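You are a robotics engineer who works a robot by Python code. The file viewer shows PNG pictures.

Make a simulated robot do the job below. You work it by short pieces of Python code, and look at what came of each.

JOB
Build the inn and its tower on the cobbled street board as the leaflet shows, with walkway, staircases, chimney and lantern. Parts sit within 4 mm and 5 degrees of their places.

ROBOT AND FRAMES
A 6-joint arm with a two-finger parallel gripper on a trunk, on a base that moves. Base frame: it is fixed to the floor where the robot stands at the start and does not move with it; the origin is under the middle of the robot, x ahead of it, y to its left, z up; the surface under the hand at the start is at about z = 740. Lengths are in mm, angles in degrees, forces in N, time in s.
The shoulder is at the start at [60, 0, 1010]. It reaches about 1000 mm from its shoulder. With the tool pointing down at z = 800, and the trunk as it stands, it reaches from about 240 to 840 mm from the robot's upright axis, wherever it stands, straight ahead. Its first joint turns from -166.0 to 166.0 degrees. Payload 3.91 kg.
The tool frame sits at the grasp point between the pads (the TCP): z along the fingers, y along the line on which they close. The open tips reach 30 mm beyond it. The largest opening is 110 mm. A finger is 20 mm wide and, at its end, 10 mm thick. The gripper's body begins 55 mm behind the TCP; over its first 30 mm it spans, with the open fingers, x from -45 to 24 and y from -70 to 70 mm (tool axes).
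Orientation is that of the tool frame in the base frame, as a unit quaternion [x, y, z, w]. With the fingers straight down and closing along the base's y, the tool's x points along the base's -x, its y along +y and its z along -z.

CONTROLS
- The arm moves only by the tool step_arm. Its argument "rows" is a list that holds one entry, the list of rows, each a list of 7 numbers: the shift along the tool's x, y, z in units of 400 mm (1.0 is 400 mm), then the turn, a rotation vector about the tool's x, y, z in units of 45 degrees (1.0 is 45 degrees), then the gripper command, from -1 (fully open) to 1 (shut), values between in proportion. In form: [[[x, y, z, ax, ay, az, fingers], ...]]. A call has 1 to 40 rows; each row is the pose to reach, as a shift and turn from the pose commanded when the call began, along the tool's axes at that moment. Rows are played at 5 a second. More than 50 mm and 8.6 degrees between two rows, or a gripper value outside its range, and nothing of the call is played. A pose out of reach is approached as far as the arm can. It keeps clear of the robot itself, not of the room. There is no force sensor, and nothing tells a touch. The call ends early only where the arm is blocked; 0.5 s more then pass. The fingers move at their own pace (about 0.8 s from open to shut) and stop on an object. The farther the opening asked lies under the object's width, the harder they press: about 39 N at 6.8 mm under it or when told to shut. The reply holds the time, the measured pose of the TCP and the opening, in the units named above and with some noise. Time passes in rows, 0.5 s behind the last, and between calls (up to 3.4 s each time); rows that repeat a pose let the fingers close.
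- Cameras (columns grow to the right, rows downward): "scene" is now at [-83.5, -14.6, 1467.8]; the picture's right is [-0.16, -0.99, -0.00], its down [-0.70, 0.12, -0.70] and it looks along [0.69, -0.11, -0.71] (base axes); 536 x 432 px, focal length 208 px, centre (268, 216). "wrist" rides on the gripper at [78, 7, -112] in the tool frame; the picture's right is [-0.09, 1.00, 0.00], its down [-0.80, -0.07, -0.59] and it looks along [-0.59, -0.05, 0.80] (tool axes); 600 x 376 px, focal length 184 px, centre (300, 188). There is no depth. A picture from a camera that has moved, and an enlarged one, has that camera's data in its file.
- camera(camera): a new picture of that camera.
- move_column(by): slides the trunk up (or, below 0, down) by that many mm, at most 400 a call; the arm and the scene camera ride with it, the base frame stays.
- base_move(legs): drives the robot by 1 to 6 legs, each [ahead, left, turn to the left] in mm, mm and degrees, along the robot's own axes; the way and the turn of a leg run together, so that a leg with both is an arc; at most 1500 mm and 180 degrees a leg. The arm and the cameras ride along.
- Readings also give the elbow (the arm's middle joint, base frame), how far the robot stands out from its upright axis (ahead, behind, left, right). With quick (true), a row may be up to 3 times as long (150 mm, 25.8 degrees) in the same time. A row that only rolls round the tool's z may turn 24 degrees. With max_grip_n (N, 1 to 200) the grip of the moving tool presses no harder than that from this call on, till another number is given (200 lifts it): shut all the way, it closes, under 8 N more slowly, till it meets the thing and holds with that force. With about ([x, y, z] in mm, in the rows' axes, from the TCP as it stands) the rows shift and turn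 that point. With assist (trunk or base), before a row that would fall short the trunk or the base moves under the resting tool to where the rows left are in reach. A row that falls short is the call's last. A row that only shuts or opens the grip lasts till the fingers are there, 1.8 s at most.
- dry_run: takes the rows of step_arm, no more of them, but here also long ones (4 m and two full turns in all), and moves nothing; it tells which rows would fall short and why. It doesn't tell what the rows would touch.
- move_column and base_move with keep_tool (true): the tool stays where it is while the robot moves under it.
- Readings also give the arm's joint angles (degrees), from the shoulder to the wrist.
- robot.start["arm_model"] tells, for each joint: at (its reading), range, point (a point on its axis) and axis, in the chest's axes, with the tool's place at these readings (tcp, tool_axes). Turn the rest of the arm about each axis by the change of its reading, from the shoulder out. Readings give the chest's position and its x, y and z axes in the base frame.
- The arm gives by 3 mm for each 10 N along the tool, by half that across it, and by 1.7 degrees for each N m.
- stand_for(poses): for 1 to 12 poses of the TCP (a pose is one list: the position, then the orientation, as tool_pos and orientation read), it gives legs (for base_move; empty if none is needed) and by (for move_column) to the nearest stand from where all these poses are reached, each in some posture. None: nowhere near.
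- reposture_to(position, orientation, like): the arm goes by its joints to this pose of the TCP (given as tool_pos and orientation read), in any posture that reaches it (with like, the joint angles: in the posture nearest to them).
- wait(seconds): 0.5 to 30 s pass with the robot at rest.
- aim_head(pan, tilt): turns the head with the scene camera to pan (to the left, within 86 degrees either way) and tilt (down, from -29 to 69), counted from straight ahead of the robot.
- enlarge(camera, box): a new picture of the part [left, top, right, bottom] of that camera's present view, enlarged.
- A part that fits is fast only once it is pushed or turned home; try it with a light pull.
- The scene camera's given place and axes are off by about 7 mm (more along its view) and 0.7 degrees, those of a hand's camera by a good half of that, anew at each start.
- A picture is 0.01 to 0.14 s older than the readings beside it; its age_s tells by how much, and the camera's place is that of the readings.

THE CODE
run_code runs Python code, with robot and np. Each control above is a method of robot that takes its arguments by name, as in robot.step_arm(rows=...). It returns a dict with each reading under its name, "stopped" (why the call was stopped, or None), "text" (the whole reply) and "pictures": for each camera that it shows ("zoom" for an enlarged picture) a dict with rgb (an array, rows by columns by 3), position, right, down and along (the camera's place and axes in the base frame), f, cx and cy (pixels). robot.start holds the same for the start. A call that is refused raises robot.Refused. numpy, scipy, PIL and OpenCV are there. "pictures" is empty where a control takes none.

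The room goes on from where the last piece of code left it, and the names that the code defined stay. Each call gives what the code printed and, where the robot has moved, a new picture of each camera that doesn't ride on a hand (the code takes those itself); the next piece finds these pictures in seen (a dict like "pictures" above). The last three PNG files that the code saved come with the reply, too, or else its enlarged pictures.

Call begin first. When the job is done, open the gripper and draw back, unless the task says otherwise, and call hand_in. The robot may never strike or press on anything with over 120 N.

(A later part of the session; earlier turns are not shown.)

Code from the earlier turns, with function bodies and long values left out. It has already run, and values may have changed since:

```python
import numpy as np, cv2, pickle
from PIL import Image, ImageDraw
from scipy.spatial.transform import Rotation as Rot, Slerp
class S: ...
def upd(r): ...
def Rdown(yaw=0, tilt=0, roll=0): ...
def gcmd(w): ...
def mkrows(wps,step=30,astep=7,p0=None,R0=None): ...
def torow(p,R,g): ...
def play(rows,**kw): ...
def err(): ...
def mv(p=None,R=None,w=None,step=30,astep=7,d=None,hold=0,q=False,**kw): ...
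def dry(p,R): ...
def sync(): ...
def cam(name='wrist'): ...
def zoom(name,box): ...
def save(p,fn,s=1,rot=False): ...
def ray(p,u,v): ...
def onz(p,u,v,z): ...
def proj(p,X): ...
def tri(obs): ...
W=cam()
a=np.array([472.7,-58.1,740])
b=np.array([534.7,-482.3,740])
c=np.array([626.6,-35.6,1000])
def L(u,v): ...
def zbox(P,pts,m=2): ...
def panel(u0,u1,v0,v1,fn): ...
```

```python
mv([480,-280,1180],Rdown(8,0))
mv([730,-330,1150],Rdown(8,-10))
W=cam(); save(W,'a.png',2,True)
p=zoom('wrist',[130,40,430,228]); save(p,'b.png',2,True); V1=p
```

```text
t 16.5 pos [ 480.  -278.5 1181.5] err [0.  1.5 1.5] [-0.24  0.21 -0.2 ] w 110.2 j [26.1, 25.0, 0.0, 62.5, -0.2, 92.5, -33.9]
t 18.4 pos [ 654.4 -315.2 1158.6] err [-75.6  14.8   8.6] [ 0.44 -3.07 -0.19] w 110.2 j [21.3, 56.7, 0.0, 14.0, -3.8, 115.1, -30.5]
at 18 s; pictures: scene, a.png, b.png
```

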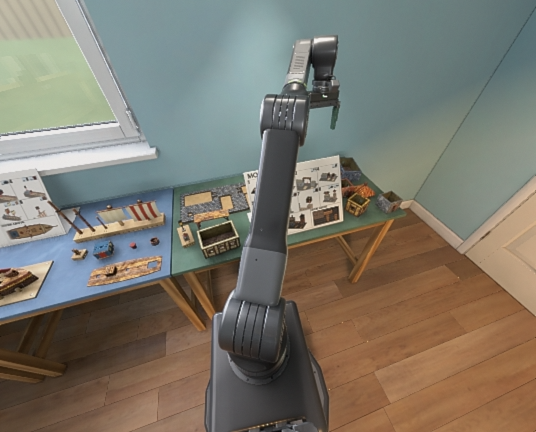

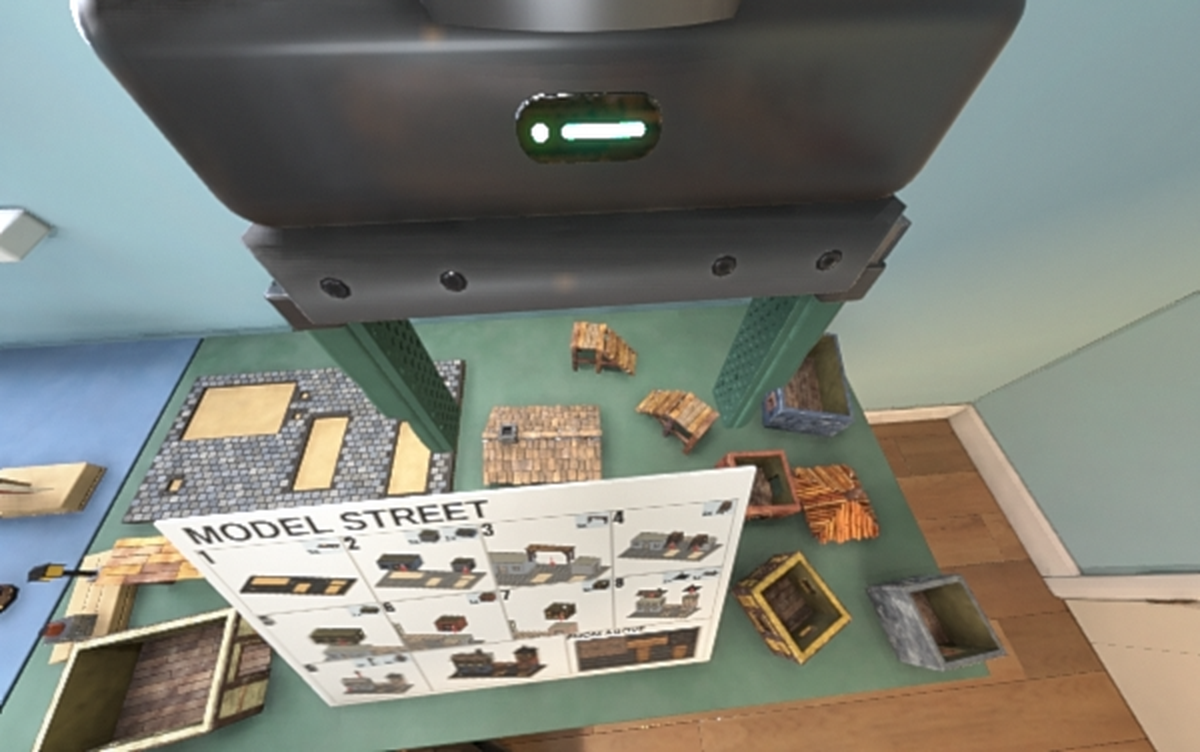

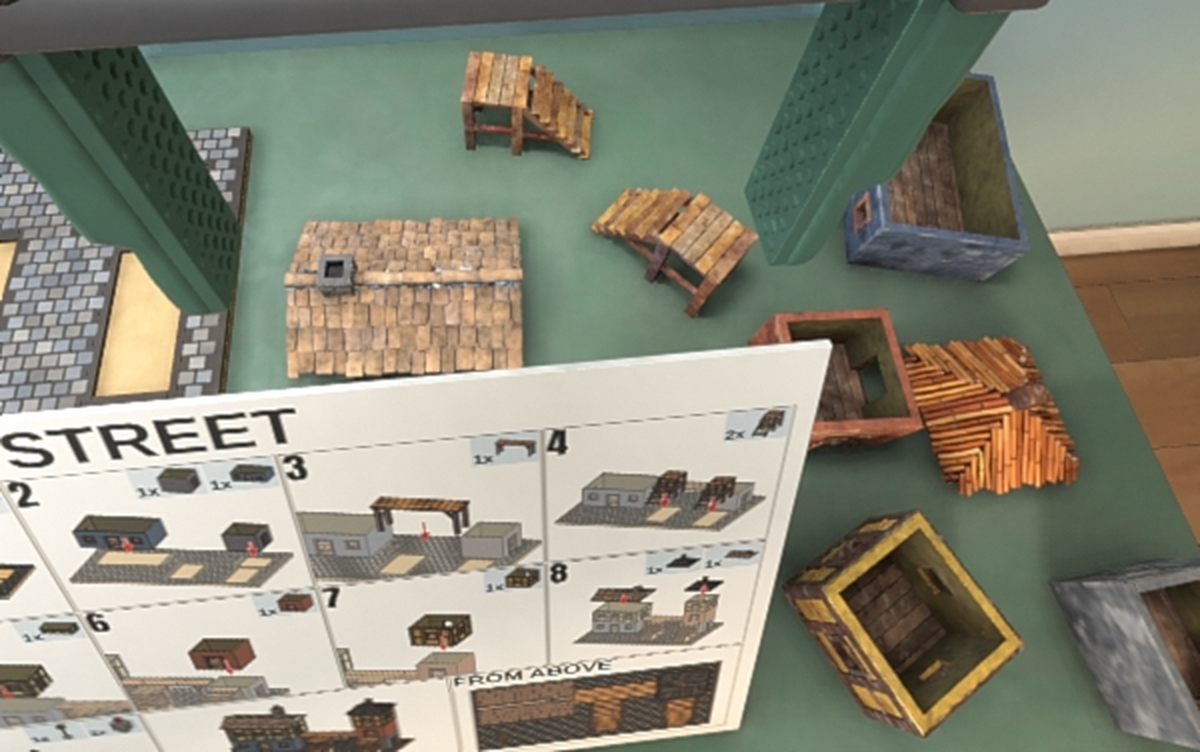

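```python
print(S.last['text'])
r=robot.camera(camera='wrist'); print(r.keys())
P=np.array([cam()['position'] for i in range(8)]); print(P)
src2=r'''
def ortho(p,z,x0,x1,y0,y1,s=2,grid=50,F=None):
    # picture: up=+x, left=+y ; F=(origin xy, yaw deg) optional frame
    xs=x1-(np.arange(int((x1-x0)*s))+.5)/s; ys=y1-(np.arange(int((y1-y0)*s))+.5)/s
    X,Y=np.meshgrid(xs,ys,indexing='ij')
    if F is not None:
        c,sn=np.cos(np.radians(F[2])),np.sin(np.radians(F[2])); X,Y=F[0]+c*X-sn*Y,F[1]+sn*X+c*Y
    uv=proj(p,np.stack([X,Y,np.full_like(X,z)],-1)).astype(np.float32)
    im=cv2.remap(p['rgb'],uv[...,0]-.5,uv[...,1]-.5,cv2.INTER_CUBIC)
    if grid:
        I=Image.fromarray(im); D=ImageDraw.Draw(I,'RGBA')
        for x in np.arange(np.ceil(x0/grid)*grid,x1+.1,grid):
            D.line([(0,(x1-x)*s),(I.width,(x1-x)*s)],fill=(0,255,255,90)); D.text((2,(x1-x)*s-11),'%g'%x,fill=(255,0,255))
        for y in np.arange(np.ceil(y0/grid)*grid,y1+.1,grid):
            D.line([((y1-y)*s,0),((y1-y)*s,I.height)],fill=(0,255,255,90)); D.text(((y1-y)*s+2,2),'%g'%y,fill=(255,0,255))
        im=np.array(I)
    return im
'''
open('h.py','a').write(src2); exec(src2)
save(ortho(W,740,350,1150,-900,400,1,100),'a.png')
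```

```text
clock: 18.4
tool_pos: [654.4, -315.2, 1158.6]
orientation: [-0.068, 0.996, -0.004, -0.06]
gripper_width: 110.2
joint angles: [21.3, 56.7, 0.0, 14.0, -3.8, 115.1, -30.5]
elbow: [370.2, -120.8, 1288.0]
out of reach, approached as far as the arm can: row 7 (row 7: joint 5 at its end (1 is at the shoulder); short by 18.0 mm and 1.0 degrees)
joints allow a turn about the tool's z of: [200.0, -140.0]
trunk travel left (down, up): [-425.0, 115.0]
robot x, y, heading: [-2.0, 4.3, 0.4]
stands out: [753.0, 280.0, 280.0, 386.0]
chest position: [1.2, -0.3, 1009.6]
chest axes: [[1.0, 0.0, -0.0016], [0.0, 1.0, 0.0009], [0.0016, -0.0009, 1.0]]
head pan, tilt: [-9.4, 45.3]
dict_keys(['stopped', 'text', 'taken', 'pictures'])
[[ 590.9 -316.6 1278.1]
 [ 590.9 -316.6 1278.1]
 [ 590.9 -316.6 1278.1]
 [ 590.9 -316.6 1278.1]
 [ 590.9 -316.6 1278.1]
 [ 590.9 -316.6 1278.1]
 [ 590.9 -316.6 1278.1]
 [ 590.9 -316.6 1278.1]]
at 18 s; pictures: a.png
```

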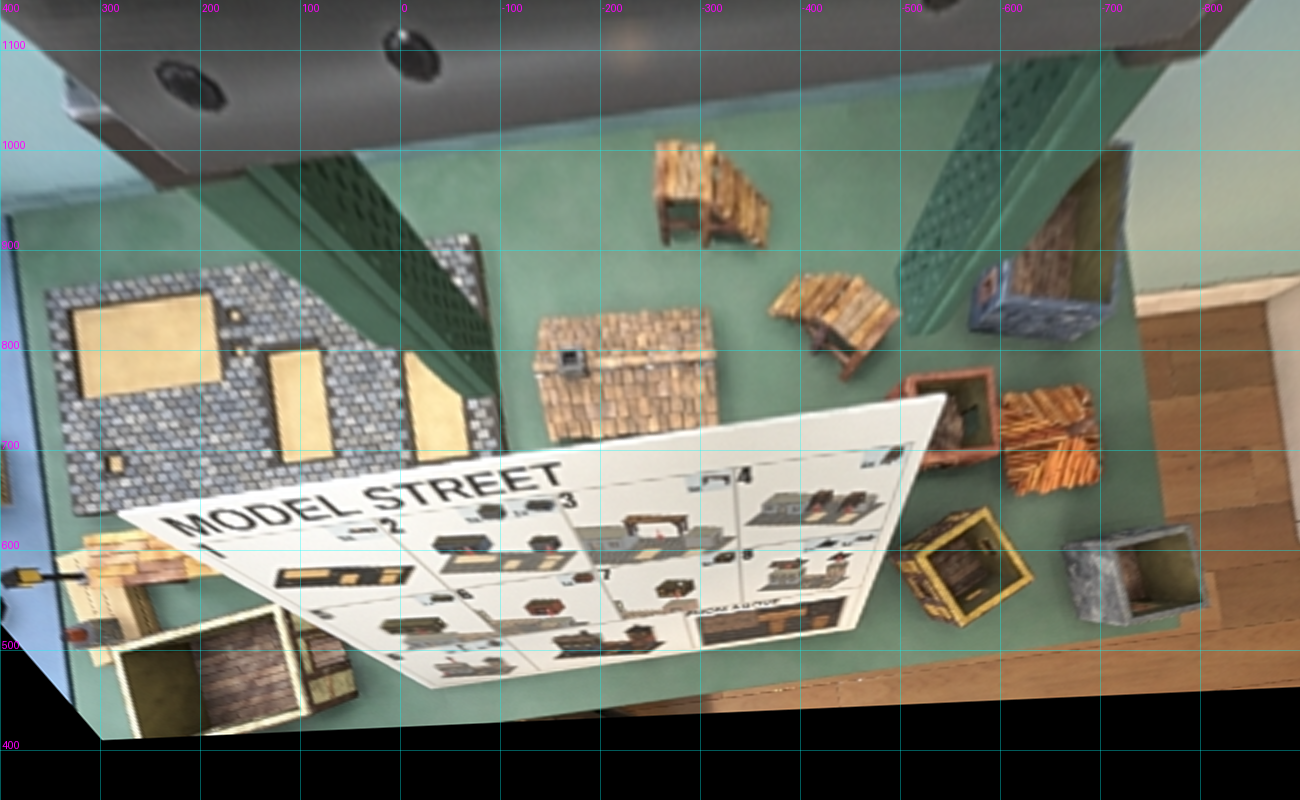

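```python
src3=r'''
_play=play
def play(rows,**kw):
    r=None
    while rows:
        ch=rows[:40]; k=len(ch)
        for i,(p,R,g) in enumerate(ch):
            if np.degrees(Rot.from_matrix(S.cR.T@R).magnitude())>150: k=i;break
        ch=rows[:k]; rows=rows[k:]
        r=upd(robot.step_arm(rows=[[torow(*x) for x in ch]],**kw))
        S.cp,S.cR,S.g=ch[-1][0].copy(),ch[-1][1].copy(),ch[-1][2]
        if r['stopped'] or 'out of reach' in r['text']:
            print('STOPPED',r['stopped']); print(r['text']); sync(); raise RuntimeError('short')
    return r
def avg(n=6):
    P=[];Q=[]
    for i in range(n):
        upd(robot.wait(seconds=0.5)); P.append(S.pos); Q.append(S.R)
    S.aP=np.array(P); S.aR=Rot.from_matrix(np.array(Q))
    return S.aP.mean(0),S.aR.mean().as_matrix()
'''
open('h.py','a').write(src3); exec(src3)
sync()
mv([450,-100,1150],Rdown(8))
p,R=avg(10); print(S.aP, S.aP.std(0), p-S.cp, np.degrees((S.aR*Rot.from_matrix(S.cR.T)).as_rotvec()))
r=upd(robot.move_column(by=115)); print(r['text'])
```

```text
t 21.0 pos [ 450.7  -98.2 1149.2] err [ 0.7  1.8 -0.8] [-0.47  0.2   0.15] w 110.2 j [4.7, 12.4, 0.0, 83.5, -0.4, 84.1, -12.8]
[[ 450.5  -98.  1149.6]
 [ 450.5  -98.  1149.6]
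 [ 450.5  -98.  1149.6]
 [ 450.5  -98.  1149.6]
 [ 450.5  -98.  1149.6]
 [ 450.5  -98.  1149.6]
 [ 450.5  -98.  1149.6]
 [ 450.5  -98.  1149.6]
 [ 450.5  -98.  1149.6]
 [ 450.5  -98.  1149.6]] [0. 0. 0.] [ 0.5  2.  -0.4] [[-0.35  0.09  0.15]
 [-0.35  0.09  0.15]
 [-0.35  0.09  0.15]
 [-0.35  0.09  0.15]
 [-0.35  0.09  0.15]
 [-0.35  0.09  0.15]
 [-0.35  0.09  0.15]
 [-0.35  0.09  0.15]
 [-0.35  0.09  0.15]
 [-0.35  0.09  0.15]]
clock: 28.1
tool_pos: [449.9, -98.2, 1264.0]
orientation: [-0.071, 0.997, -0.003, -0.001]
gripper_width: 110.2
joint angles: [4.7, 12.4, 0.0, 83.5, -0.3, 84.2, -12.8]
elbow: [103.8, -3.5, 1556.7]
trunk travel left (down, up): [-540.0, 0.0]
robot x, y, heading: [-2.0, 4.3, 0.4]
stands out: [497.0, 280.0, 280.0, 280.0]
chest position: [-0.5, -0.8, 1124.1]
chest axes: [[1.0, 0.0, -0.0005], [0.0, 1.0, 0.0002], [0.0005, -0.0002, 1.0]]
head pan, tilt: [-9.4, 45.3]
at 28 s; pictures: scene
```

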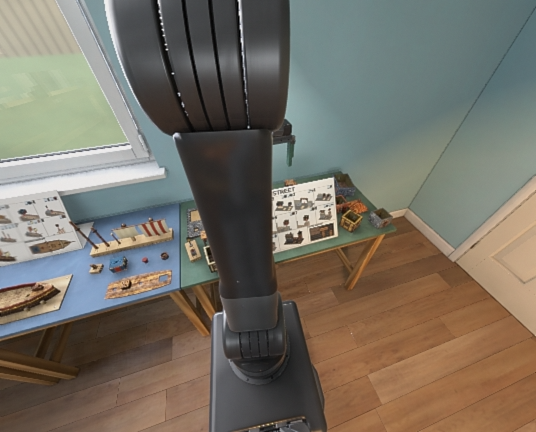

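```python
r=upd(robot.base_move(legs=[[0,0,7.8],[110,0,0]])); print(r['text']); sync()
TH=7.8
def T(u,v,z): 
    c,s=np.cos(np.radians(TH)),np.sin(np.radians(TH)); return np.array([c*u-s*v,s*u+c*v,z])
def Ti(p):
    c,s=np.cos(np.radians(TH)),np.sin(np.radians(TH)); return np.array([c*p[0]+s*p[1],-s*p[0]+c*p[1],p[2]])
mv(T(600,60,1200),Rdown(TH,0))
mv(T(720,60,1060),Rdown(TH,-5))
W=cam(); save(W,'a.png',2,True)
```

```text
clock: 30.2
tool_pos: [570.1, -21.5, 1264.3]
orientation: [-0.138, 0.99, -0.003, -0.002]
gripper_width: 110.2
joint angles: [4.7, 12.4, 0.0, 83.4, -0.3, 84.3, -12.8]
elbow: [210.7, 27.4, 1552.2]
trunk travel left (down, up): [-539.0, 1.0]
robot x, y, heading: [106.7, 18.2, 7.6]
stands out: [498.0, 280.0, 280.0, 280.0]
chest position: [109.6, 14.0, 1123.4]
chest axes: [[0.9908, 0.1356, -0.0008], [-0.1356, 0.9908, 0.0002], [0.0008, -0.0001, 1.0]]
head pan, tilt: [-9.4, 45.3]
t 32.4 pos [ 585.1  140.3 1200.6] err [-1.21 -0.57  0.6 ] [-0.12  0.11  0.11] w 110.2 j [-16.5, 18.9, 0.0, 86.1, 0.0, 75.0, 16.3]
t 34.3 pos [ 704.3  156.  1060.1] err [-0.9  -1.16  0.1 ] [0.   0.05 0.23] w 110.2 j [-12.5, 44.0, 0.0, 72.0, 1.1, 68.9, 11.8]
at 34 s; pictures: scene, a.png
```

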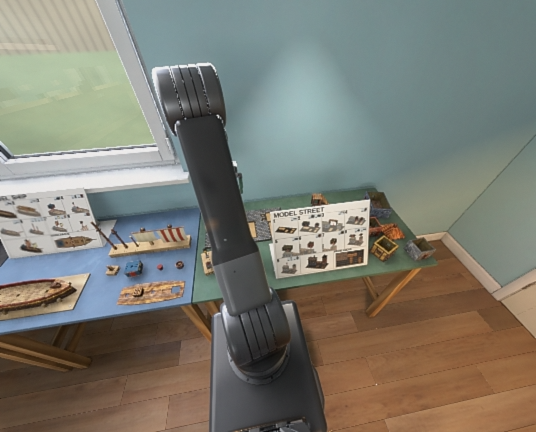

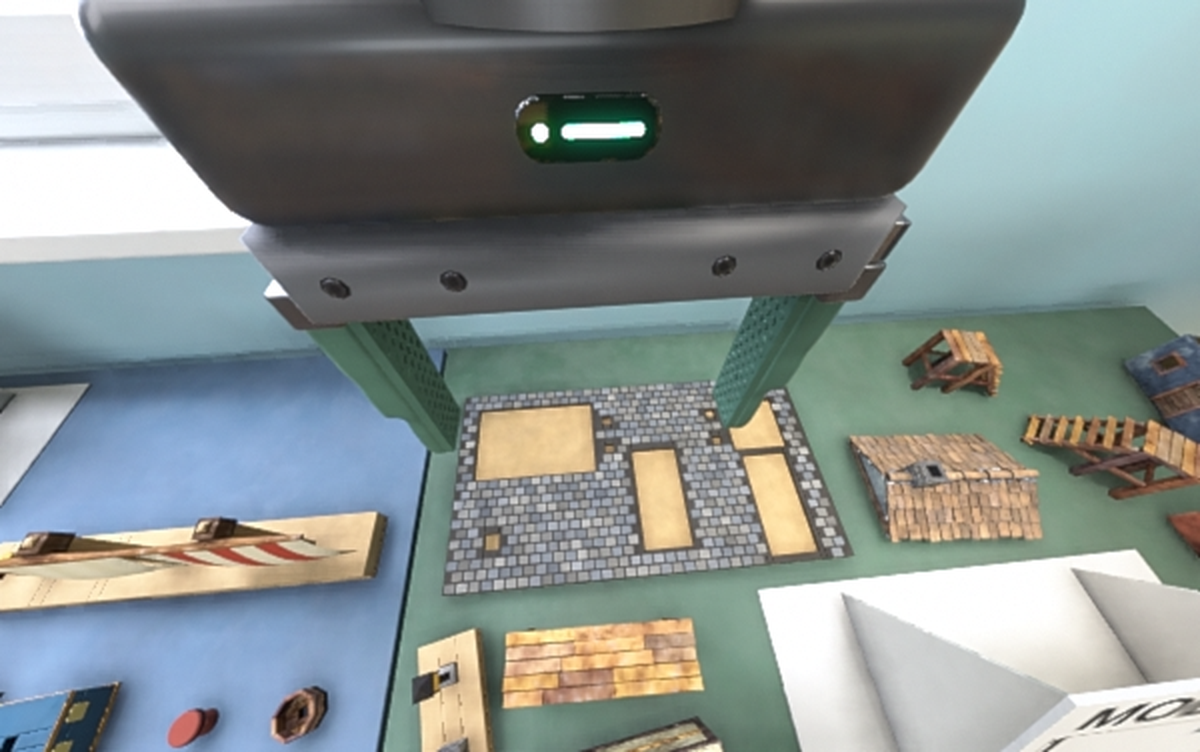

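```python
import time
src4=r'''
def mosaic(name='wrist',box=None,k=4):
    # high-res picture of a box of the present view (k times), stitched from enlargements
    Wd,H=(600,376) if name=='wrist' else (536,432)
    base=cam(name)
    if box is None: box=[0,0,Wd,H]
    box=[max(0,box[0]),max(0,box[1]),min(Wd,box[2]),min(H,box[3])]
    tw,th=Wd/k,H/k
    ow,oh=int((box[2]-box[0])*k),int((box[3]-box[1])*k)
    out=dict(base); out['f']=base['f']*k; out['cx']=(base['cx']-box[0])*k; out['cy']=(base['cy']-box[1])*k
    img=np.zeros((oh,ow,3),np.float32); wt=np.zeros((oh,ow,1),np.float32)
    nx=max(1,int(np.ceil((box[2]-box[0]-4)/(tw-4)))); ny=max(1,int(np.ceil((box[3]-box[1]-4)/(th-4))))
    xs=np.linspace(box[0],box[2]-tw,nx) if nx>1 else [(box[0]+box[2]-tw)/2]
    ys=np.linspace(box[1],box[3]-th,ny) if ny>1 else [(box[1]+box[3]-th)/2]
    for x in xs:
        for y in ys:
            x=float(np.clip(x,0,Wd-tw));y=float(np.clip(y,0,H-th))
            z=zoom(name,[x,y,x+tw,y+th]); s=out['f']/z['f']
            M=np.array([[s,0,out['cx']-.5-s*(z['cx']-.5)],[0,s,out['cy']-.5-s*(z['cy']-.5)]])
            hh,ww=z['rgb'].shape[:2]
            m=np.minimum.outer(np.minimum(np.arange(hh)+1,hh-np.arange(hh)),np.minimum(np.arange(ww)+1,ww-np.arange(ww))).clip(0,16).astype(np.float32)
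            m=cv2.warpAffine(m,M,(ow,oh))[...,None]
            img+=cv2.warpAffine(z['rgb'].astype(np.float32),M,(ow,oh),flags=cv2.INTER_CUBIC,borderMode=cv2.BORDER_REPLICATE)*m; wt+=m
    out['rgb']=(img/np.maximum(wt,1e-3)).clip(0,255).astype(np.uint8)
    out['tp']=S.pos.copy(); out['tR']=S.R.copy(); out['cp']=S.cp.copy(); out['cR']=S.cR.copy(); out['j']=S.last.get('joint angles')
    return out
def zbox(P,pts,m=2):
    uv=proj(P,np.array(pts)); lo=uv.min(0)-m; hi=uv.max(0)+m
    H,Wd=P['rgb'].shape[:2]
    return [max(0,lo[0]),max(0,lo[1]),min(Wd,hi[0]),min(H,hi[1])]
TH=7.8
def T(u,v,z): 
    c,s=np.cos(np.radians(TH)),np.sin(np.radians(TH)); return np.array([c*u-s*v,s*u+c*v,z])
def Ti(p):
    c,s=np.cos(np.radians(TH)),np.sin(np.radians(TH)); return np.array([c*p[0]+s*p[1],-s*p[0]+c*p[1],p[2]])
def lookpose(P,R,dist,ang=15):
    d=np.array([-np.sin(np.radians(ang)),0,np.cos(np.radians(ang))])
    return np.array(P)-dist*R@d-R@np.array([78,7,-112.])
'''
open('h.py','a').write(src4); exec(src4)
t=time.time()
Bc=[T(u,v,750) for u in (660,900) for v in (-215,245)]
m=mosaic('wrist',zbox(cam(),Bc),4); print(time.time()-t, m['rgb'].shape)
CAL=[m]
save(m,'a.png',1,True)
save(ortho(m,750,650,920,-230,260,2.5,50,F=(0,0,TH)),'b.png')
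Wp=cam(); print(S.R.T@(Wp['position']-S.pos), S.R.T@Wp['right'],S.R.T@Wp['down'],S.R.T@Wp['along'])
```

```text
3.060896873474121 (495, 923, 3)
[  76.59    6.38 -110.48] [-0.09  1.   -0.  ] [-0.8  -0.07 -0.6 ] [-0.59 -0.05  0.8 ]
at 34 s; pictures: a.png, b.png
```

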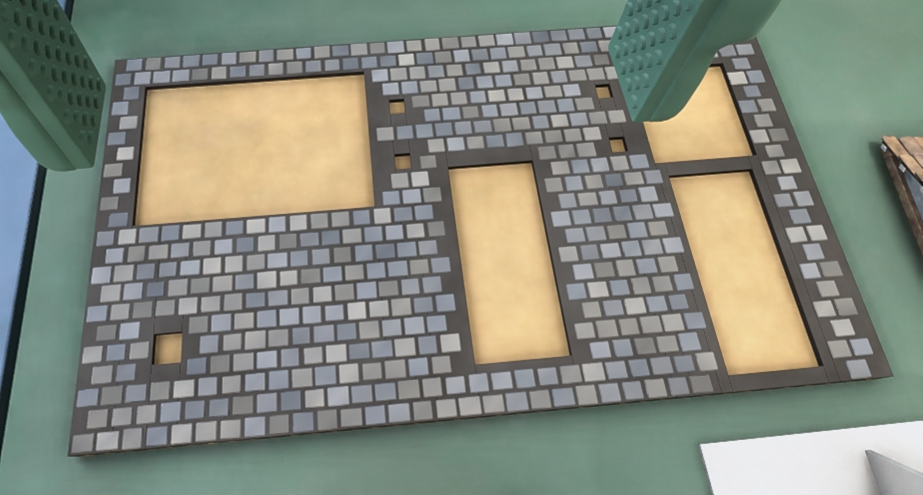

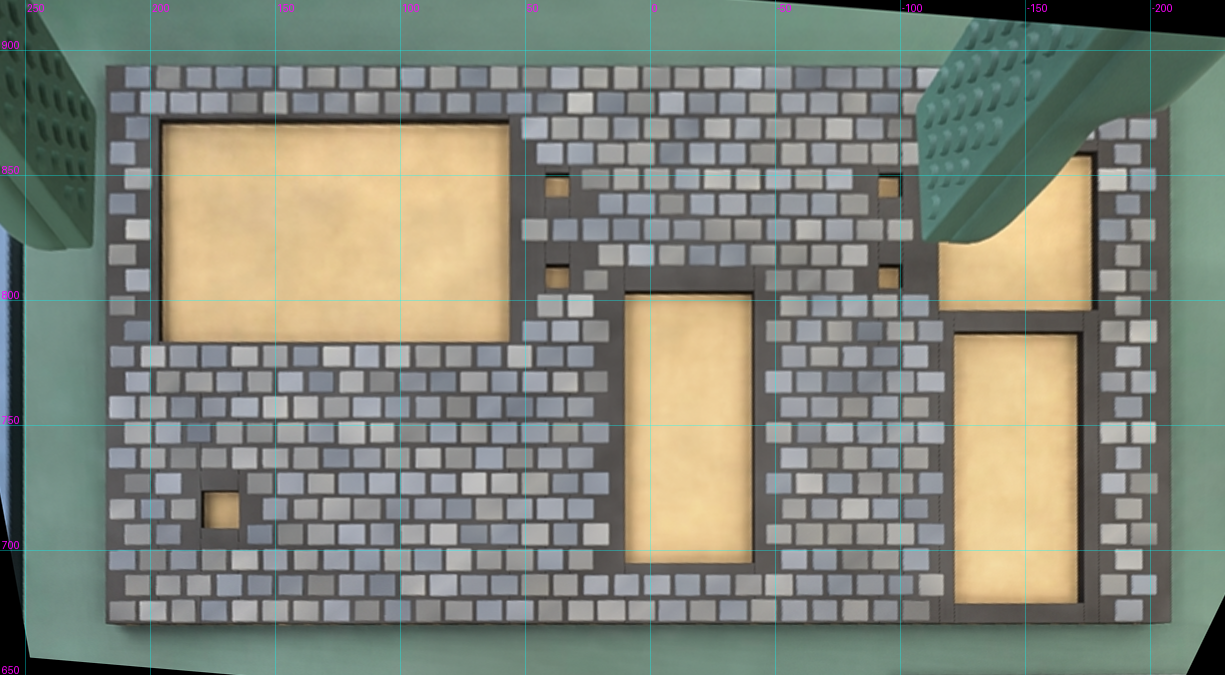

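```python
views=[((720,60,960),0,0,0),((760,60,900),0,0,0),((770,-20,900),0,0,0),((770,20,900),45,0,0),((780,40,900),90,0,0),((780,40,960),90,-10,0),((760,40,900),135,0,0),((720,40,900),165,0,0),((770,40,920),80,0,0),((760,30,900),0,-15,0),((770,0,900),-45,0,0),((780,0,900),-90,0,0),((780,0,960),-90,10,0),((700,40,930),0,15,0)]
for (P,y,t,ro) in views:
    mv(T(*P),Rdown(TH+y,t,ro),hold=2)
    m=mosaic('wrist',[60,0,540,225],3); CAL.append(m)
    print('   ',S.R.T@(m['position']-S.pos), S.cR.T@(m['position']-S.cp))
save(CAL[5],'a.png',0.8,True); save(CAL[12],'b.png',0.8,True)
```

```text
t 35.5 pos [704.6 157.2 959.5] err [-0.6   0.04 -0.5 ] [-0.02  0.23  0.22] w 110.2 j [-13.0, 50.8, 0.0, 78.9, 0.0, 50.4, 12.8]
    [  77.69    7.29 -111.89] [  77.86    7.07 -111.7 ]
t 36.7 pos [744.2 161.1 899.1] err [-0.63 -1.49 -0.9 ] [-0.02  0.23  0.22] w 110.2 j [-12.0, 60.4, 0.0, 70.7, 0.0, 49.0, 11.8]
    [  77.06    8.21 -111.79] [  77.46    6.48 -111.2 ]
t 37.7 pos [766.6  84.1 899.3] err [ 1.01 -0.59 -0.7 ] [-0.02  0.23  0.22] w 110.2 j [-4.2, 61.0, 0.0, 69.1, 0.1, 49.9, 3.9]
    [  78.6     5.8  -110.99] [  77.26    4.74 -110.6 ]
t 39.7 pos [759.4 123.4 899.7] err [-0.76 -0.92 -0.3 ] [-0.15  0.05  0.43] w 110.2 j [-8.2, 61.0, 0.0, 69.2, -0.2, 49.8, -37.0]
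    [  76.24    6.32 -110.2 ] [  77.18    5.9  -110.1 ]
t 41.5 pos [767.  145.6 899.9] err [-0.35  0.11 -0.1 ] [-0.01  0.16 -0.1 ] w 110.2 j [-9.9, 61.9, 0.0, 66.9, 0.0, 51.2, -80.0]
    [  78.99    7.77 -110.49] [  78.84    7.93 -110.4 ]
t 42.5 pos [768.4 146.  961.1] err [1.05 0.51 1.1 ] [-0.18  0.11  0.09] w 110.2 j [-13.1, 57.3, 0.0, 67.6, -11.7, 58.0, -70.6]
    [  78.17    7.25 -109.72] [  77.71    5.78 -111.09]
t 44.6 pos [747.7 142.3 899.6] err [ 0.16 -0.47 -0.4 ] [-0.04 -0.11  0.  ] w 110.2 j [-10.1, 60.2, 0.0, 71.3, 0.0, 48.4, -124.9]
    [  78.49    6.8  -111.46] [  78.69    7.15 -111.2 ]
t 46.3 pos [707.9 137.1 898.8] err [-0.01 -0.25 -1.2 ] [-0.22  0.13  0.09] w 110.2 j [-11.0, 57.0, 0.0, 79.4, -0.2, 43.8, -154.0]
    [  78.91    6.11 -111.11] [  79.14    5.77 -109.8 ]
t 49.4 pos [756.8 143.1 918.9] err [-0.65 -1.03 -1.1 ] [-0.16  0.    0.09] w 110.2 j [-10.1, 59.1, 0.0, 69.2, -0.2, 51.7, -70.0]
    [  76.28    5.71 -111.99] [  77.03    6.19 -111.1 ]
t 52.3 pos [748.8 131.6 899.8] err [-0.1  -1.27 -0.2 ] [ 0.11 -0.02  0.05] w 110.2 j [-8.4, 65.6, 0.0, 59.0, 2.3, 70.1, 7.2]
    [  77.65    7.76 -110.37] [  77.93    6.24 -110.08]
t 54.2 pos [762.5 103.8 899.5] err [-0.38 -0.7  -0.5 ] [ 0.11 -0.04 -0.14] w 110.2 j [-6.2, 60.9, 0.0, 69.5, -0.1, 49.5, 51.4]
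    [  77.24    7.88 -110.84] [  77.02    7.07 -110.4 ]
t 56.1 pos [773.1 104.7 900.4] err [ 0.32 -1.16  0.4 ] [-0.25  0.06 -0.1 ] w 110.2 j [-6.2, 61.9, 0.0, 67.1, -0.2, 51.0, 96.4]
    [  78.48    7.87 -110.74] [  77.73    8.34 -110.8 ]
t 57.1 pos [772.1 105.5 960.1] err [-0.68 -0.36  0.1 ] [-0.17  0.09 -0.07] w 110.2 j [-9.3, 56.8, 0.0, 68.6, -11.9, 56.7, 106.2]
    [  77.92    8.51 -109.99] [  77.95    8.1  -109.8 ]
t 60.1 pos [687.8 133.2 929.4] err [-0.29 -1.43 -0.6 ] [-0.   -0.09  0.18] w 110.2 j [-12.5, 49.2, 0.0, 95.0, -8.9, 21.2, 20.2]
    [  76.87    7.16 -110.94] [  77.69    5.48 -110.37]
at 60 s; pictures: scene, a.png, b.png
```

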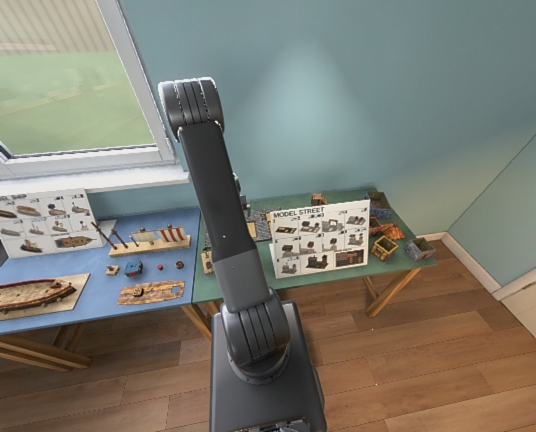

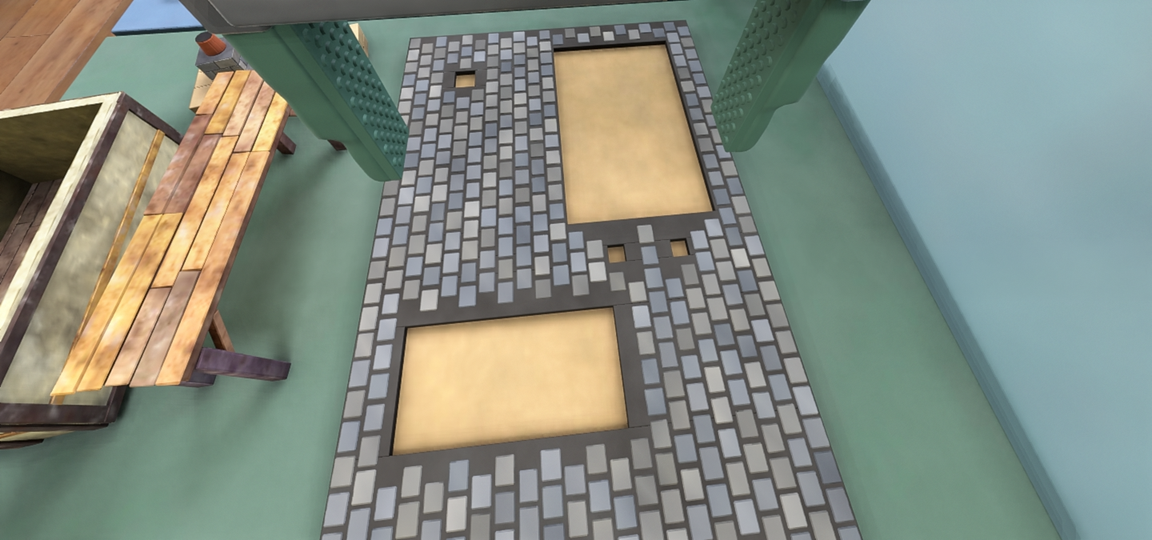

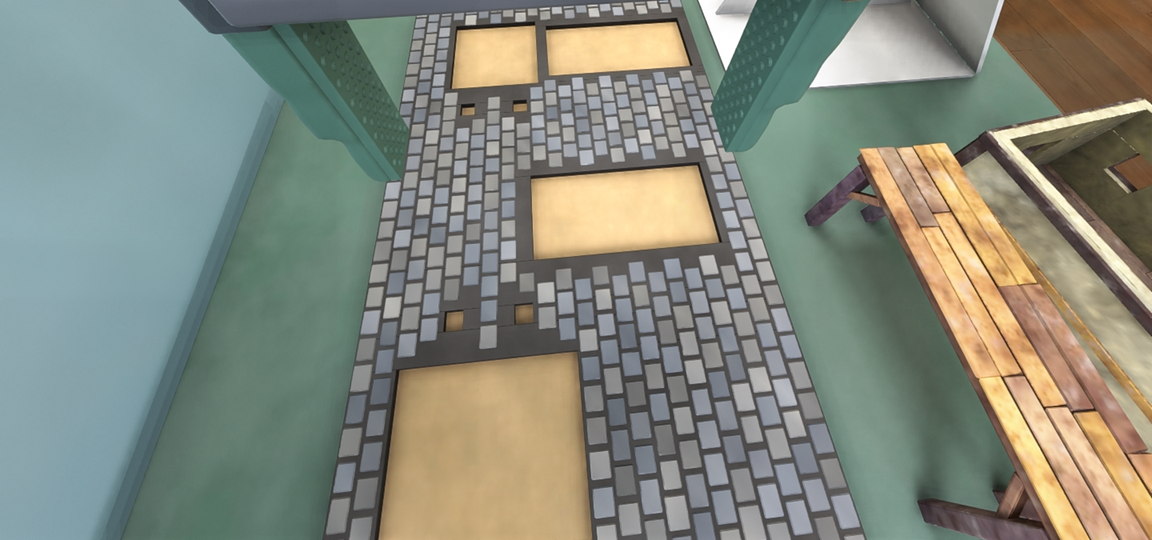

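```python
from scipy.optimize import least_squares
src5=r'''
def axes(p):
    M=np.stack([p['right'],p['down'],p['along']],1); U,_,Vt=np.linalg.svd(M); return U@Vt
def corr(p,x):
    q=dict(p); M=axes(p)
    q['position']=np.array(p['position'])+M@x[:3]; M2=M@Rot.from_rotvec(np.radians(x[3:6])).as_matrix()
    q['right'],q['down'],q['along']=M2.T
    if len(x)>6: q['f']=p['f']*(1+x[6]/100)
    return q
def gray(im):
    g=cv2.cvtColor(im,cv2.COLOR_RGB2GRAY).astype(np.float32); return cv2.GaussianBlur(g,(0,0),1.0)
def subpix(r):
    _,mx,_,(x,y)=cv2.minMaxLoc(r)
    if x==0 or y==0 or x==r.shape[1]-1 or y==r.shape[0]-1: return None
    dx=.5*(r[y,x-1]-r[y,x+1])/(r[y,x-1]-2*r[y,x]+r[y,x+1]); dy=.5*(r[y-1,x]-r[y+1,x])/(r[y-1,x]-2*r[y,x]+r[y+1,x])
    return x+dx,y+dy,mx
'''
open('h.py','a').write(src5); exec(src5)
BX=(640,930,-240,260); sc=3
def calib_obs(x,z,ref,sr=8):
    obs=[]
    for i,m in enumerate(CAL):
        q=corr(m,x); g=gray(ortho(q,z,*BX,sc,0,F=(0,0,TH)))
        for k,(u,v) in enumerate(PTS):
            r0=int((BX[1]-u)*sc); c0=int((BX[3]-v)*sc); h=11*sc; s=sr*sc
            tp=ref[r0-h:r0+h,c0-h:c0+h]
            rr=cv2.matchTemplate(g[r0-h-s:r0+h+s,c0-h-s:c0+h+s],tp,cv2.TM_CCOEFF_NORMED)
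            o=subpix(rr)
            if o and o[2]>0.88:
                uv=proj(q,T(u-(o[1]-s)/sc,v-(o[0]-s)/sc,z)); obs.append((i,k,uv[0],uv[1]))
    return np.array(obs)
rec=[(783,872,56,197),(695,804,-42,11),(678,788,-174,-121),(795,860,-180,-115),(708,724,164,180),(804,851,32,43),(804,851,-101,-90)]
PTS=[(u,v) for u in range(683,885,11) for v in range(-195,208,13) if not any(a-10<u<b+10 and c-10<v<d+10 for a,b,c,d in rec) and not (u>810 and v<-95)]
ref=gray(ortho(CAL[0],750,*BX,sc,0,F=(0,0,TH)))
obs=calib_obs(np.zeros(6),750,ref)
print(len(PTS),np.bincount(obs[:,0].astype(int)))
def resid(x):
    X=np.zeros((len(obs),2))
    for i,m in enumerate(CAL):
        q=corr(m,x[:7]); s=obs[:,0]==i
        d=q['along'][None]+np.outer((obs[s,2]-q['cx'])/q['f'],q['right'])+np.outer((obs[s,3]-q['cy'])/q['f'],q['down'])
        X[s]=(q['position']+d*((x[7]-q['position'][2])/d[:,2])[:,None])[:,:2]
    k=obs[:,1].astype(int); n=np.maximum(1,np.bincount(k))
    mean=np.stack([np.bincount(k,X[:,j])/n for j in (0,1)],1)
    return (X-mean[k]).ravel()
s=least_squares(resid,np.r_[np.zeros(7),750],loss='soft_l1',f_scale=.3)
print(s.x); r=resid(s.x).reshape(-1,2)
for i in range(len(CAL)): print(i,np.median(r[obs[:,0]==i],0),np.median(np.abs(r[obs[:,0]==i]),0))
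```

```text
258 [258 243 233 258 201  54 229  53 129 177 229 192 157 190 256]
[ -4.87   0.03   0.37   0.02  -0.07   0.44  -0.26 755.78]
0 [ 0.11 -0.03] [0.23 0.11]
1 [-0.55 -0.2 ] [0.55 0.2 ]
2 [-0.02 -0.07] [0.11 0.13]
3 [-0.43 -0.87] [0.43 0.87]
4 [ 0.19 -0.61] [0.23 0.61]
5 [-1.13 -0.78] [1.32 0.87]
6 [-0.13  0.12] [0.16 0.2 ]
7 [-0.3   0.47] [0.44 0.48]
8 [-0.24  0.5 ] [0.27 0.52]
9 [-0.58  0.67] [0.59 0.67]
10 [-0.09  0.5 ] [0.15 0.52]
11 [0.57 0.59] [0.58 0.6 ]
12 [ 0.21 -0.77] [0.29 0.77]
13 [0.27 1.06] [0.29 1.06]
14 [ 0.38 -0.57] [0.43 0.57]
at 60 s; pictures: none, as the robot has not moved
```

```python
x1=s.x.copy()
ref=gray(ortho(corr(CAL[0],x1[:6]),x1[7],*BX,sc,0,F=(0,0,TH)))
obs=calib_obs(x1[:6],x1[7],ref,4)
print(np.bincount(obs[:,0].astype(int)))
N=len(CAL)
def resid2(y,wp=0.5,wr=0.1):
    x=y[:8]; X=np.zeros((len(obs),2)); pr=[]
    for i,m in enumerate(CAL):
        e=y[8+6*i:14+6*i]
        q=corr(corr(m,x[:7]),e); s=obs[:,0]==i
        d=q['along'][None]+np.outer((obs[s,2]-q['cx'])/q['f'],q['right'])+np.outer((obs[s,3]-q['cy'])/q['f'],q['down'])
        X[s]=(q['position']+d*((x[7]-q['position'][2])/d[:,2])[:,None])[:,:2]
        pr+=list(e[:3]/wp)+list(e[3:]/wr)
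    k=obs[:,1].astype(int); n=np.maximum(1,np.bincount(k))
    mean=np.stack([np.bincount(k,X[:,j])/n for j in (0,1)],1)
    r=(X-mean[k]).ravel()/0.15
    r=np.sign(r)*np.sqrt(2*(np.sqrt(1+r*r)-1))
    return np.r_[r,pr]
s2=least_squares(resid2,np.r_[x1,np.zeros(6*N)])
y=s2.x; print(y[:8], np.median(np.abs(s2.fun[:-6*N]))*.15)
for i,m in enumerate(CAL):
    e=y[8+6*i:14+6*i]; q=corr(corr(m,y[:7]),e)
    print(i,'pic err',axes(m)@e[:3],axes(m)@e[3:],'| rel cmd',m['cR'].T@(q['position']-m['cp']),np.degrees(Rot.from_matrix(m['cR'].T@axes(q)@(CAL[0]['cR'].T@axes(CAL[0])).T).as_rotvec()),'| rel meas',m['tR'].T@(q['position']-m['tp']))
```

```text
[258 244 233 258 204 192 245 198 180 203 228 188 185 185 256]
[ -3.28  -2.05   1.24  -0.23  -0.27   0.07   0.01 756.08] 0.016575246553878795
0 pic err [-0.32  0.48 -0.36] [0.   0.09 0.01] | rel cmd [  78.96    2.4  -107.96] [ 0.18 -0.13  0.21] | rel meas [  77.99    3.72 -107.88]
1 pic err [ 0.38 -0.61 -0.5 ] [0.1  0.   0.09] | rel cmd [  78.75    3.22 -109.  ] [ 0.21 -0.01  0.22] | rel meas [  78.59    3.44 -109.19]
2 pic err [ 0.37 -0.5  -0.19] [0.03 0.07 0.02] | rel cmd [  78.35    2.75 -108.8 ] [ 0.21 -0.    0.22] | rel meas [  77.95    4.47 -109.39]
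3 pic err [0.14 1.12 0.35] [ 0.04 -0.07 -0.04] | rel cmd [  78.15    2.64 -108.74] [ 0.13 -0.01  0.2 ] | rel meas [  79.5     3.7  -109.12]
4 pic err [-0.23  0.24  0.91] [0.1  0.03 0.01] | rel cmd [  78.32    3.03 -108.81] [0.22 0.03 0.13] | rel meas [  77.4     3.46 -108.9 ]
5 pic err [0.74 1.12 0.29] [ 0.   -0.07 -0.01] | rel cmd [  79.03    3.87 -108.47] [ 0.09 -0.23  0.57] | rel meas [  79.17    3.71 -108.58]
6 pic err [ 0.   -0.25 -0.17] [ 0.02  0.1  -0.04] | rel cmd [  79.11    2.62 -108.67] [ 0.12 -0.04  0.32] | rel meas [  79.57    4.09 -107.3 ]
7 pic err [ 0.13 -0.39 -0.92] [ 0.07 -0.   -0.02] | rel cmd [  80.22    4.2  -108.06] [ 0.17 -0.21  0.45] | rel meas [  80.01    3.85 -108.31]
8 pic err [-0.25 -0.67  0.38] [ 0.03 -0.08  0.1 ] | rel cmd [  80.16    3.29 -107.95] [-0.06 -0.27  0.28] | rel meas [  79.94    3.62 -109.27]
9 pic err [-0.03 -0.78 -0.23] [ 0.05 -0.03 -0.04] | rel cmd [  78.99    3.01 -108.66] [ 0.17 -0.02  0.24] | rel meas [  78.24    2.52 -109.54]
10 pic err [ 0.23 -0.38  0.56] [-0.06 -0.   -0.02] | rel cmd [  79.1     2.65 -108.45] [ 0.15 -0.13  0.36] | rel meas [  78.83    4.17 -108.75]
11 pic err [-0.18 -0.25  0.08] [-0.08  0.11 -0.02] | rel cmd [  78.21    3.59 -108.26] [ 0.18 -0.19  0.6 ] | rel meas [  78.42    4.38 -108.7 ]
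12 pic err [-0.43  0.44 -0.47] [ 0.01  0.04 -0.06] | rel cmd [  79.41    4.79 -108.11] [ 0.3  -0.37  0.54] | rel meas [  80.16    4.32 -108.05]
13 pic err [-0.29 -0.13  0.77] [-0.01 -0.03 -0.01] | rel cmd [  78.92    4.61 -108.33] [ 0.19 -0.24  0.54] | rel meas [  78.9     5.02 -108.51]
14 pic err [-0.27  0.54 -0.52] [ 0.   -0.01  0.03] | rel cmd [  79.18    2.87 -107.69] [ 0.1  -0.29  0.23] | rel meas [  78.37    4.55 -108.27]
at 60 s; pictures: none, as the robot has not moved
```

```python
XC=y[:6].copy(); ZB=float(y[7])
QC=[corr(corr(m,y[:7]),y[8+6*i:14+6*i]) for i,m in enumerate(CAL)]
# camera in tool frame
CT=np.mean([m['tR'].T@(q['position']-m['tp']) for m,q in zip(CAL,QC)],0)
CR=Rot.from_matrix(np.array([m['tR'].T@axes(q) for m,q in zip(CAL,QC)])).mean().as_matrix()
CR2=Rot.from_matrix(np.array([m['cR'].T@axes(q) for m,q in zip(CAL,QC)])).mean().as_matrix()
print(CT,CR,np.degrees(Rot.from_matrix(CR.T@CR2).as_rotvec()))
sc=4
stack=[]
for q in QC:
    im=ortho(q,ZB,*BX,sc,0,F=(0,0,TH)).astype(np.float32)
    mk=dict(q); a=np.full(q['rgb'].shape,255,np.uint8)
    hsv=cv2.cvtColor(q['rgb'],cv2.COLOR_RGB2HSV)
    g=((hsv[...,0]>68)&(hsv[...,0]<92)&(hsv[...,1]>70)).astype(np.uint8); g=cv2.dilate(cv2.morphologyEx(g,cv2.MORPH_OPEN,np.ones((5,5))),np.ones((9,9)))
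    a[g>0]=0; a[:25]=0; mk['rgb']=a
    v=ortho(mk,ZB,*BX,sc,0,F=(0,0,TH))[...,0]>250
    im[~v]=np.nan; stack.append(im)
import warnings; warnings.simplefilter('ignore')
REF=np.nan_to_num(np.nanmedian(np.array(stack),0)).astype(np.uint8); del stack
save(REF[100:1100,60:1900],'a.png',0.7)
pickle.dump(dict(REF=REF,XC=XC,ZB=ZB,CT=CT,CR=CR,BX=BX),open('cal.pkl','wb'))
save(ortho(QC[1],ZB,790,880,0,110,10,10,F=(0,0,TH)),'b.png')
```

```text
[  78.87    3.93 -108.65] [[-0.09 -0.8  -0.6 ]
 [ 1.   -0.07 -0.06]
 [ 0.   -0.6   0.8 ]] [ 0.05  0.08 -0.06]
at 60 s; pictures: a.png, b.png
```

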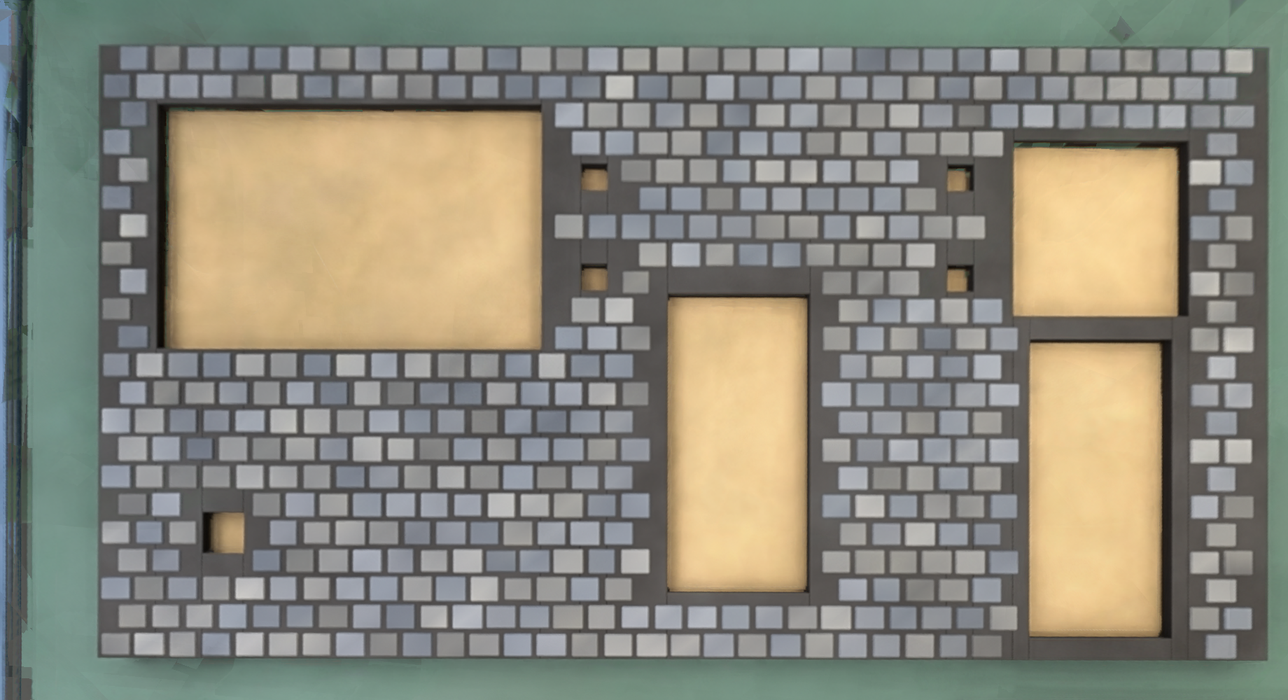

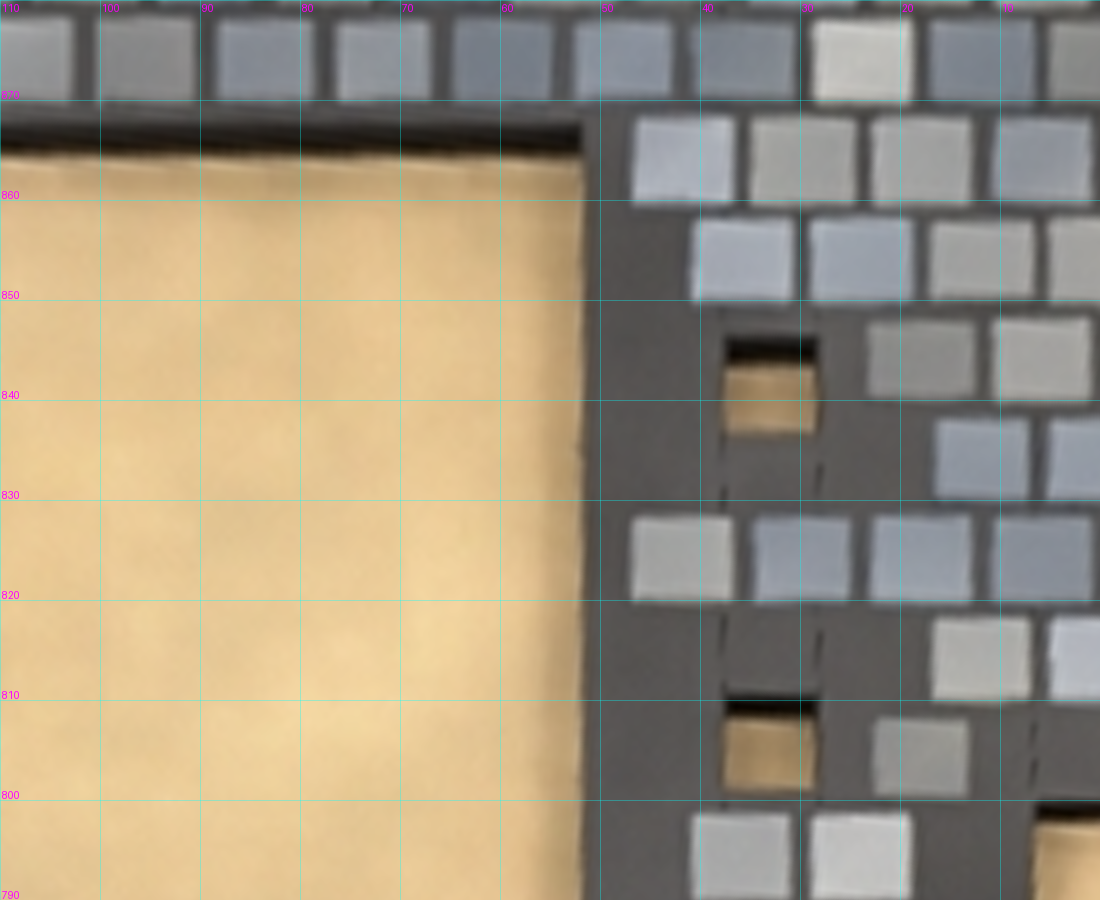

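```python
G=cv2.cvtColor(REF,cv2.COLOR_RGB2GRAY).astype(float)
def prof(ax,c,lo,hi,rng=4):
    # ax 0: edge at u=c spanning v lo..hi
    if ax==0:
        r0=int((BX[1]-c)*4); p=G[r0-rng*4:r0+rng*4, int((BX[3]-hi)*4):int((BX[3]-lo)*4)].mean(1); co=BX[1]-(np.arange(r0-rng*4,r0+rng*4)+.5)/4
    else:
        r0=int((BX[3]-c)*4); p=G[int((BX[1]-hi)*4):int((BX[1]-lo)*4), r0-rng*4:r0+rng*4].mean(0); co=BX[3]-(np.arange(r0-rng*4,r0+rng*4)+.5)/4
    d=np.gradient(p); out=[]
    for i in range(1,len(d)-1):
        if abs(d[i])>4 and abs(d[i])>=abs(d[i-1]) and abs(d[i])>abs(d[i+1]):
            o=.5*(d[i-1]-d[i+1])/(d[i-1]-2*d[i]+d[i+1]); out.append((round(co[i]-o/4,2),int(p[max(0,i-3)]),int(p[min(len(p)-1,i+3)])))
    return out
def rp(c,r): return BX[1]-(r/0.7+100)/4, BX[3]-(c/0.7+60)/4
R0={'inn':(158,103,541,349),'st1':(667,295,809,591),'st2':(1029,340,1172,637),'tow':(1013,141,1188,316),'lan':(203,512,244,553),'h1':(581,163,608,191),'h2':(581,264,608,291),'h3':(946,164,973,191),'h4':(946,265,973,292),'board':(99,45,1268,659)}
for k,(c0,r0,c1,r1) in R0.items():
    u1,v1=rp(c0,r0);u0,v0=rp(c1,r1); print(k,np.array([u0,u1,v0,v1]))
    print('  u0',prof(0,u0,v0+2,v1-2,2),' u1',prof(0,u1,v0+2,v1-2,2)); print('  v0',prof(1,v0,u0+2,u1-2,2),' v1',prof(1,v1,u0+2,u1-2,2))
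for vv in [(150,200),(-200,-150)]: print('far',prof(0,889,*vv,2),'near',prof(0,670,*vv,2))
```

```text
inn [780.36 868.21  51.79 188.57]
  u0 [(np.float64(780.27), 155, 73)]  u1 [(np.float64(867.8), 79, 36)]
  v0 [(np.float64(51.53), 150, 78)]  v1 [(np.float64(188.9), 79, 22)]
st1 [693.93 799.64 -43.93   6.79]
  u0 [(np.float64(695.27), 165, 144), (np.float64(694.64), 162, 131), (np.float64(693.69), 137, 93), (np.float64(693.1), 131, 92)]  u1 [(np.float64(800.08), 86, 42), (np.float64(799.48), 68, 97), (np.float64(798.66), 42, 156)]
  v0 [(np.float64(-43.26), 131, 62), (np.float64(-44.19), 64, 92)]  v1 [(np.float64(6.56), 82, 133)]
st2 [ 677.5   783.57 -173.57 -122.5 ]
  u0 [(np.float64(678.98), 139, 122), (np.float64(677.66), 124, 77), (np.float64(677.04), 115, 78)]  u1 [(np.float64(783.74), 92, 32), (np.float64(782.52), 33, 150)]
  v0 [(np.float64(-173.51), 35, 89)]  v1 [(np.float64(-122.64), 87, 181)]
tow [ 792.14  854.64 -179.29 -116.79]
  u0 [(np.float64(792.03), 179, 84)]  u1 [(np.float64(854.78), 86, 47)]
  v0 [(np.float64(-179.72), 35, 111)]  v1 [(np.float64(-116.94), 81, 179)]
lan [707.5  722.14 157.86 172.5 ]
  u0 [(np.float64(707.45), 107, 86)]  u1 [(np.float64(722.43), 86, 84), (np.float64(721.8), 84, 92)]
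  v0 [(np.float64(157.85), 160, 82)]  v1 [(np.float64(172.59), 89, 15)]
h1 [836.79 846.79  27.86  37.5 ]
  u0 [(np.float64(837.06), 129, 87)]  u1 [(np.float64(846.54), 87, 24)]
  v0 []  v1 [(np.float64(37.67), 82, 66), (np.float64(36.24), 66, 95)]
h2 [801.07 810.71  27.86  37.5 ]
  u0 [(np.float64(801.35), 117, 82)]  u1 [(np.float64(810.88), 88, 40), (np.float64(809.96), 52, 60)]
  v0 [(np.float64(28.38), 112, 87)]  v1 [(np.float64(37.69), 82, 77), (np.float64(37.08), 78, 83), (np.float64(36.29), 69, 96)]
h3 [ 836.79  846.43 -102.5   -92.86]
  u0 [(np.float64(836.85), 129, 88)]  u1 [(np.float64(846.21), 91, 19)]
  v0 [(np.float64(-101.38), 64, 28), (np.float64(-102.81), 28, 92)]  v1 [(np.float64(-93.54), 89, 116)]
h4 [ 800.71  810.36 -102.5   -92.86]
  u0 [(np.float64(800.9), 131, 82)]  u1 [(np.float64(810.19), 84, 20)]
  v0 [(np.float64(-102.75), 29, 87)]  v1 [(np.float64(-93.44), 85, 131)]
board [ 669.64  888.93 -207.86  209.64]
  u0 [(np.float64(670.62), 132, 84), (np.float64(669.51), 94, 104)]  u1 [(np.float64(888.71), 117, 107), (np.float64(887.62), 102, 133)]
  v0 [(np.float64(-207.92), 84, 133)]  v1 [(np.float64(209.84), 124, 82), (np.float64(208.45), 82, 104)]
far [(np.float64(888.17), 94, 124)] near [(np.float64(670.88), 151, 77), (np.float64(669.83), 97, 97)]
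far [(np.float64(888.33), 124, 94)] near [(np.float64(670.08), 93, 76), (np.float64(669.71), 92, 99), (np.float64(669.07), 84, 98)]
at 60 s; pictures: none, as the robot has not moved
```

```python
src6=r'''
def wcam(box=None,k=3):
    m=mosaic('wrist',box if box is not None else [0,0,600,225],k); return corr(m,XC)
def intool(q):
    t=dict(q); t['position']=CT.copy(); t['right'],t['down'],t['along']=CR.T; return t
def draw(q,segs,col=(255,0,255),s=1,im=None,wd=1):
    I=Image.fromarray(q['rgb']) if im is None else im
    if im is None and s!=1: I=I.resize((int(I.width*s),int(I.height*s)),Image.LANCZOS)
    D=ImageDraw.Draw(I)
    for sg in segs:
        uv=proj(q,np.array(sg,float))*s-.5; D.line([tuple(x) for x in uv],fill=col,width=wd)
    return I
'''
open('h.py','a').write(src6); exec(src6)
mv(T(740,60,960),Rdown(TH))
FG=[]
ims=[]
for w in (110,50,0):
    mv(w=w,hold=5)
    q=intool(wcam([190,110,390,225],5)); q['w']=S.w; FG.append(q)
    segs=[]
    for sg in(-1,1):
        yv=sg*S.w/2
        segs.append([(10,yv,-30),(10,yv,30),(-10,yv,30),(-10,yv,-30)]); segs.append([(10,yv,30),(10,yv+sg*10,30)])
        segs.append([(10,yv,0),(-10,yv,0)])
    draw(q,segs).rotate(180).save('f%d.png'%w)
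```

```text
t 61.2 pos [724.1 159.2 959.8] err [-0.91 -0.67 -0.2 ] [ 0.12 -0.11  0.22] w 110.2 j [-12.5, 52.5, 0.0, 75.1, 0.0, 52.2, 12.2]
t 62.5 pos [724.3 159.4 959.3] err [-0.71 -0.47 -0.7 ] [ 0.12 -0.11  0.22] w 110.2 j [-12.5, 52.6, 0.0, 75.1, 0.0, 52.1, 12.2]
t 64.7 pos [724.1 159.6 959.8] err [-0.91 -0.27 -0.2 ] [0.11 0.01 0.22] w 50.3 j [-12.5, 52.6, 0.0, 75.0, 0.0, 52.3, 12.3]
t 66.7 pos [724.  159.7 959.3] err [-1.01 -0.17 -0.7 ] [-0.01  0.11  0.11] w 0.2 j [-12.5, 52.7, 0.0, 74.9, 0.0, 52.4, 12.3]
at 67 s; pictures: scene, f110.png, f50.png, f0.png
```

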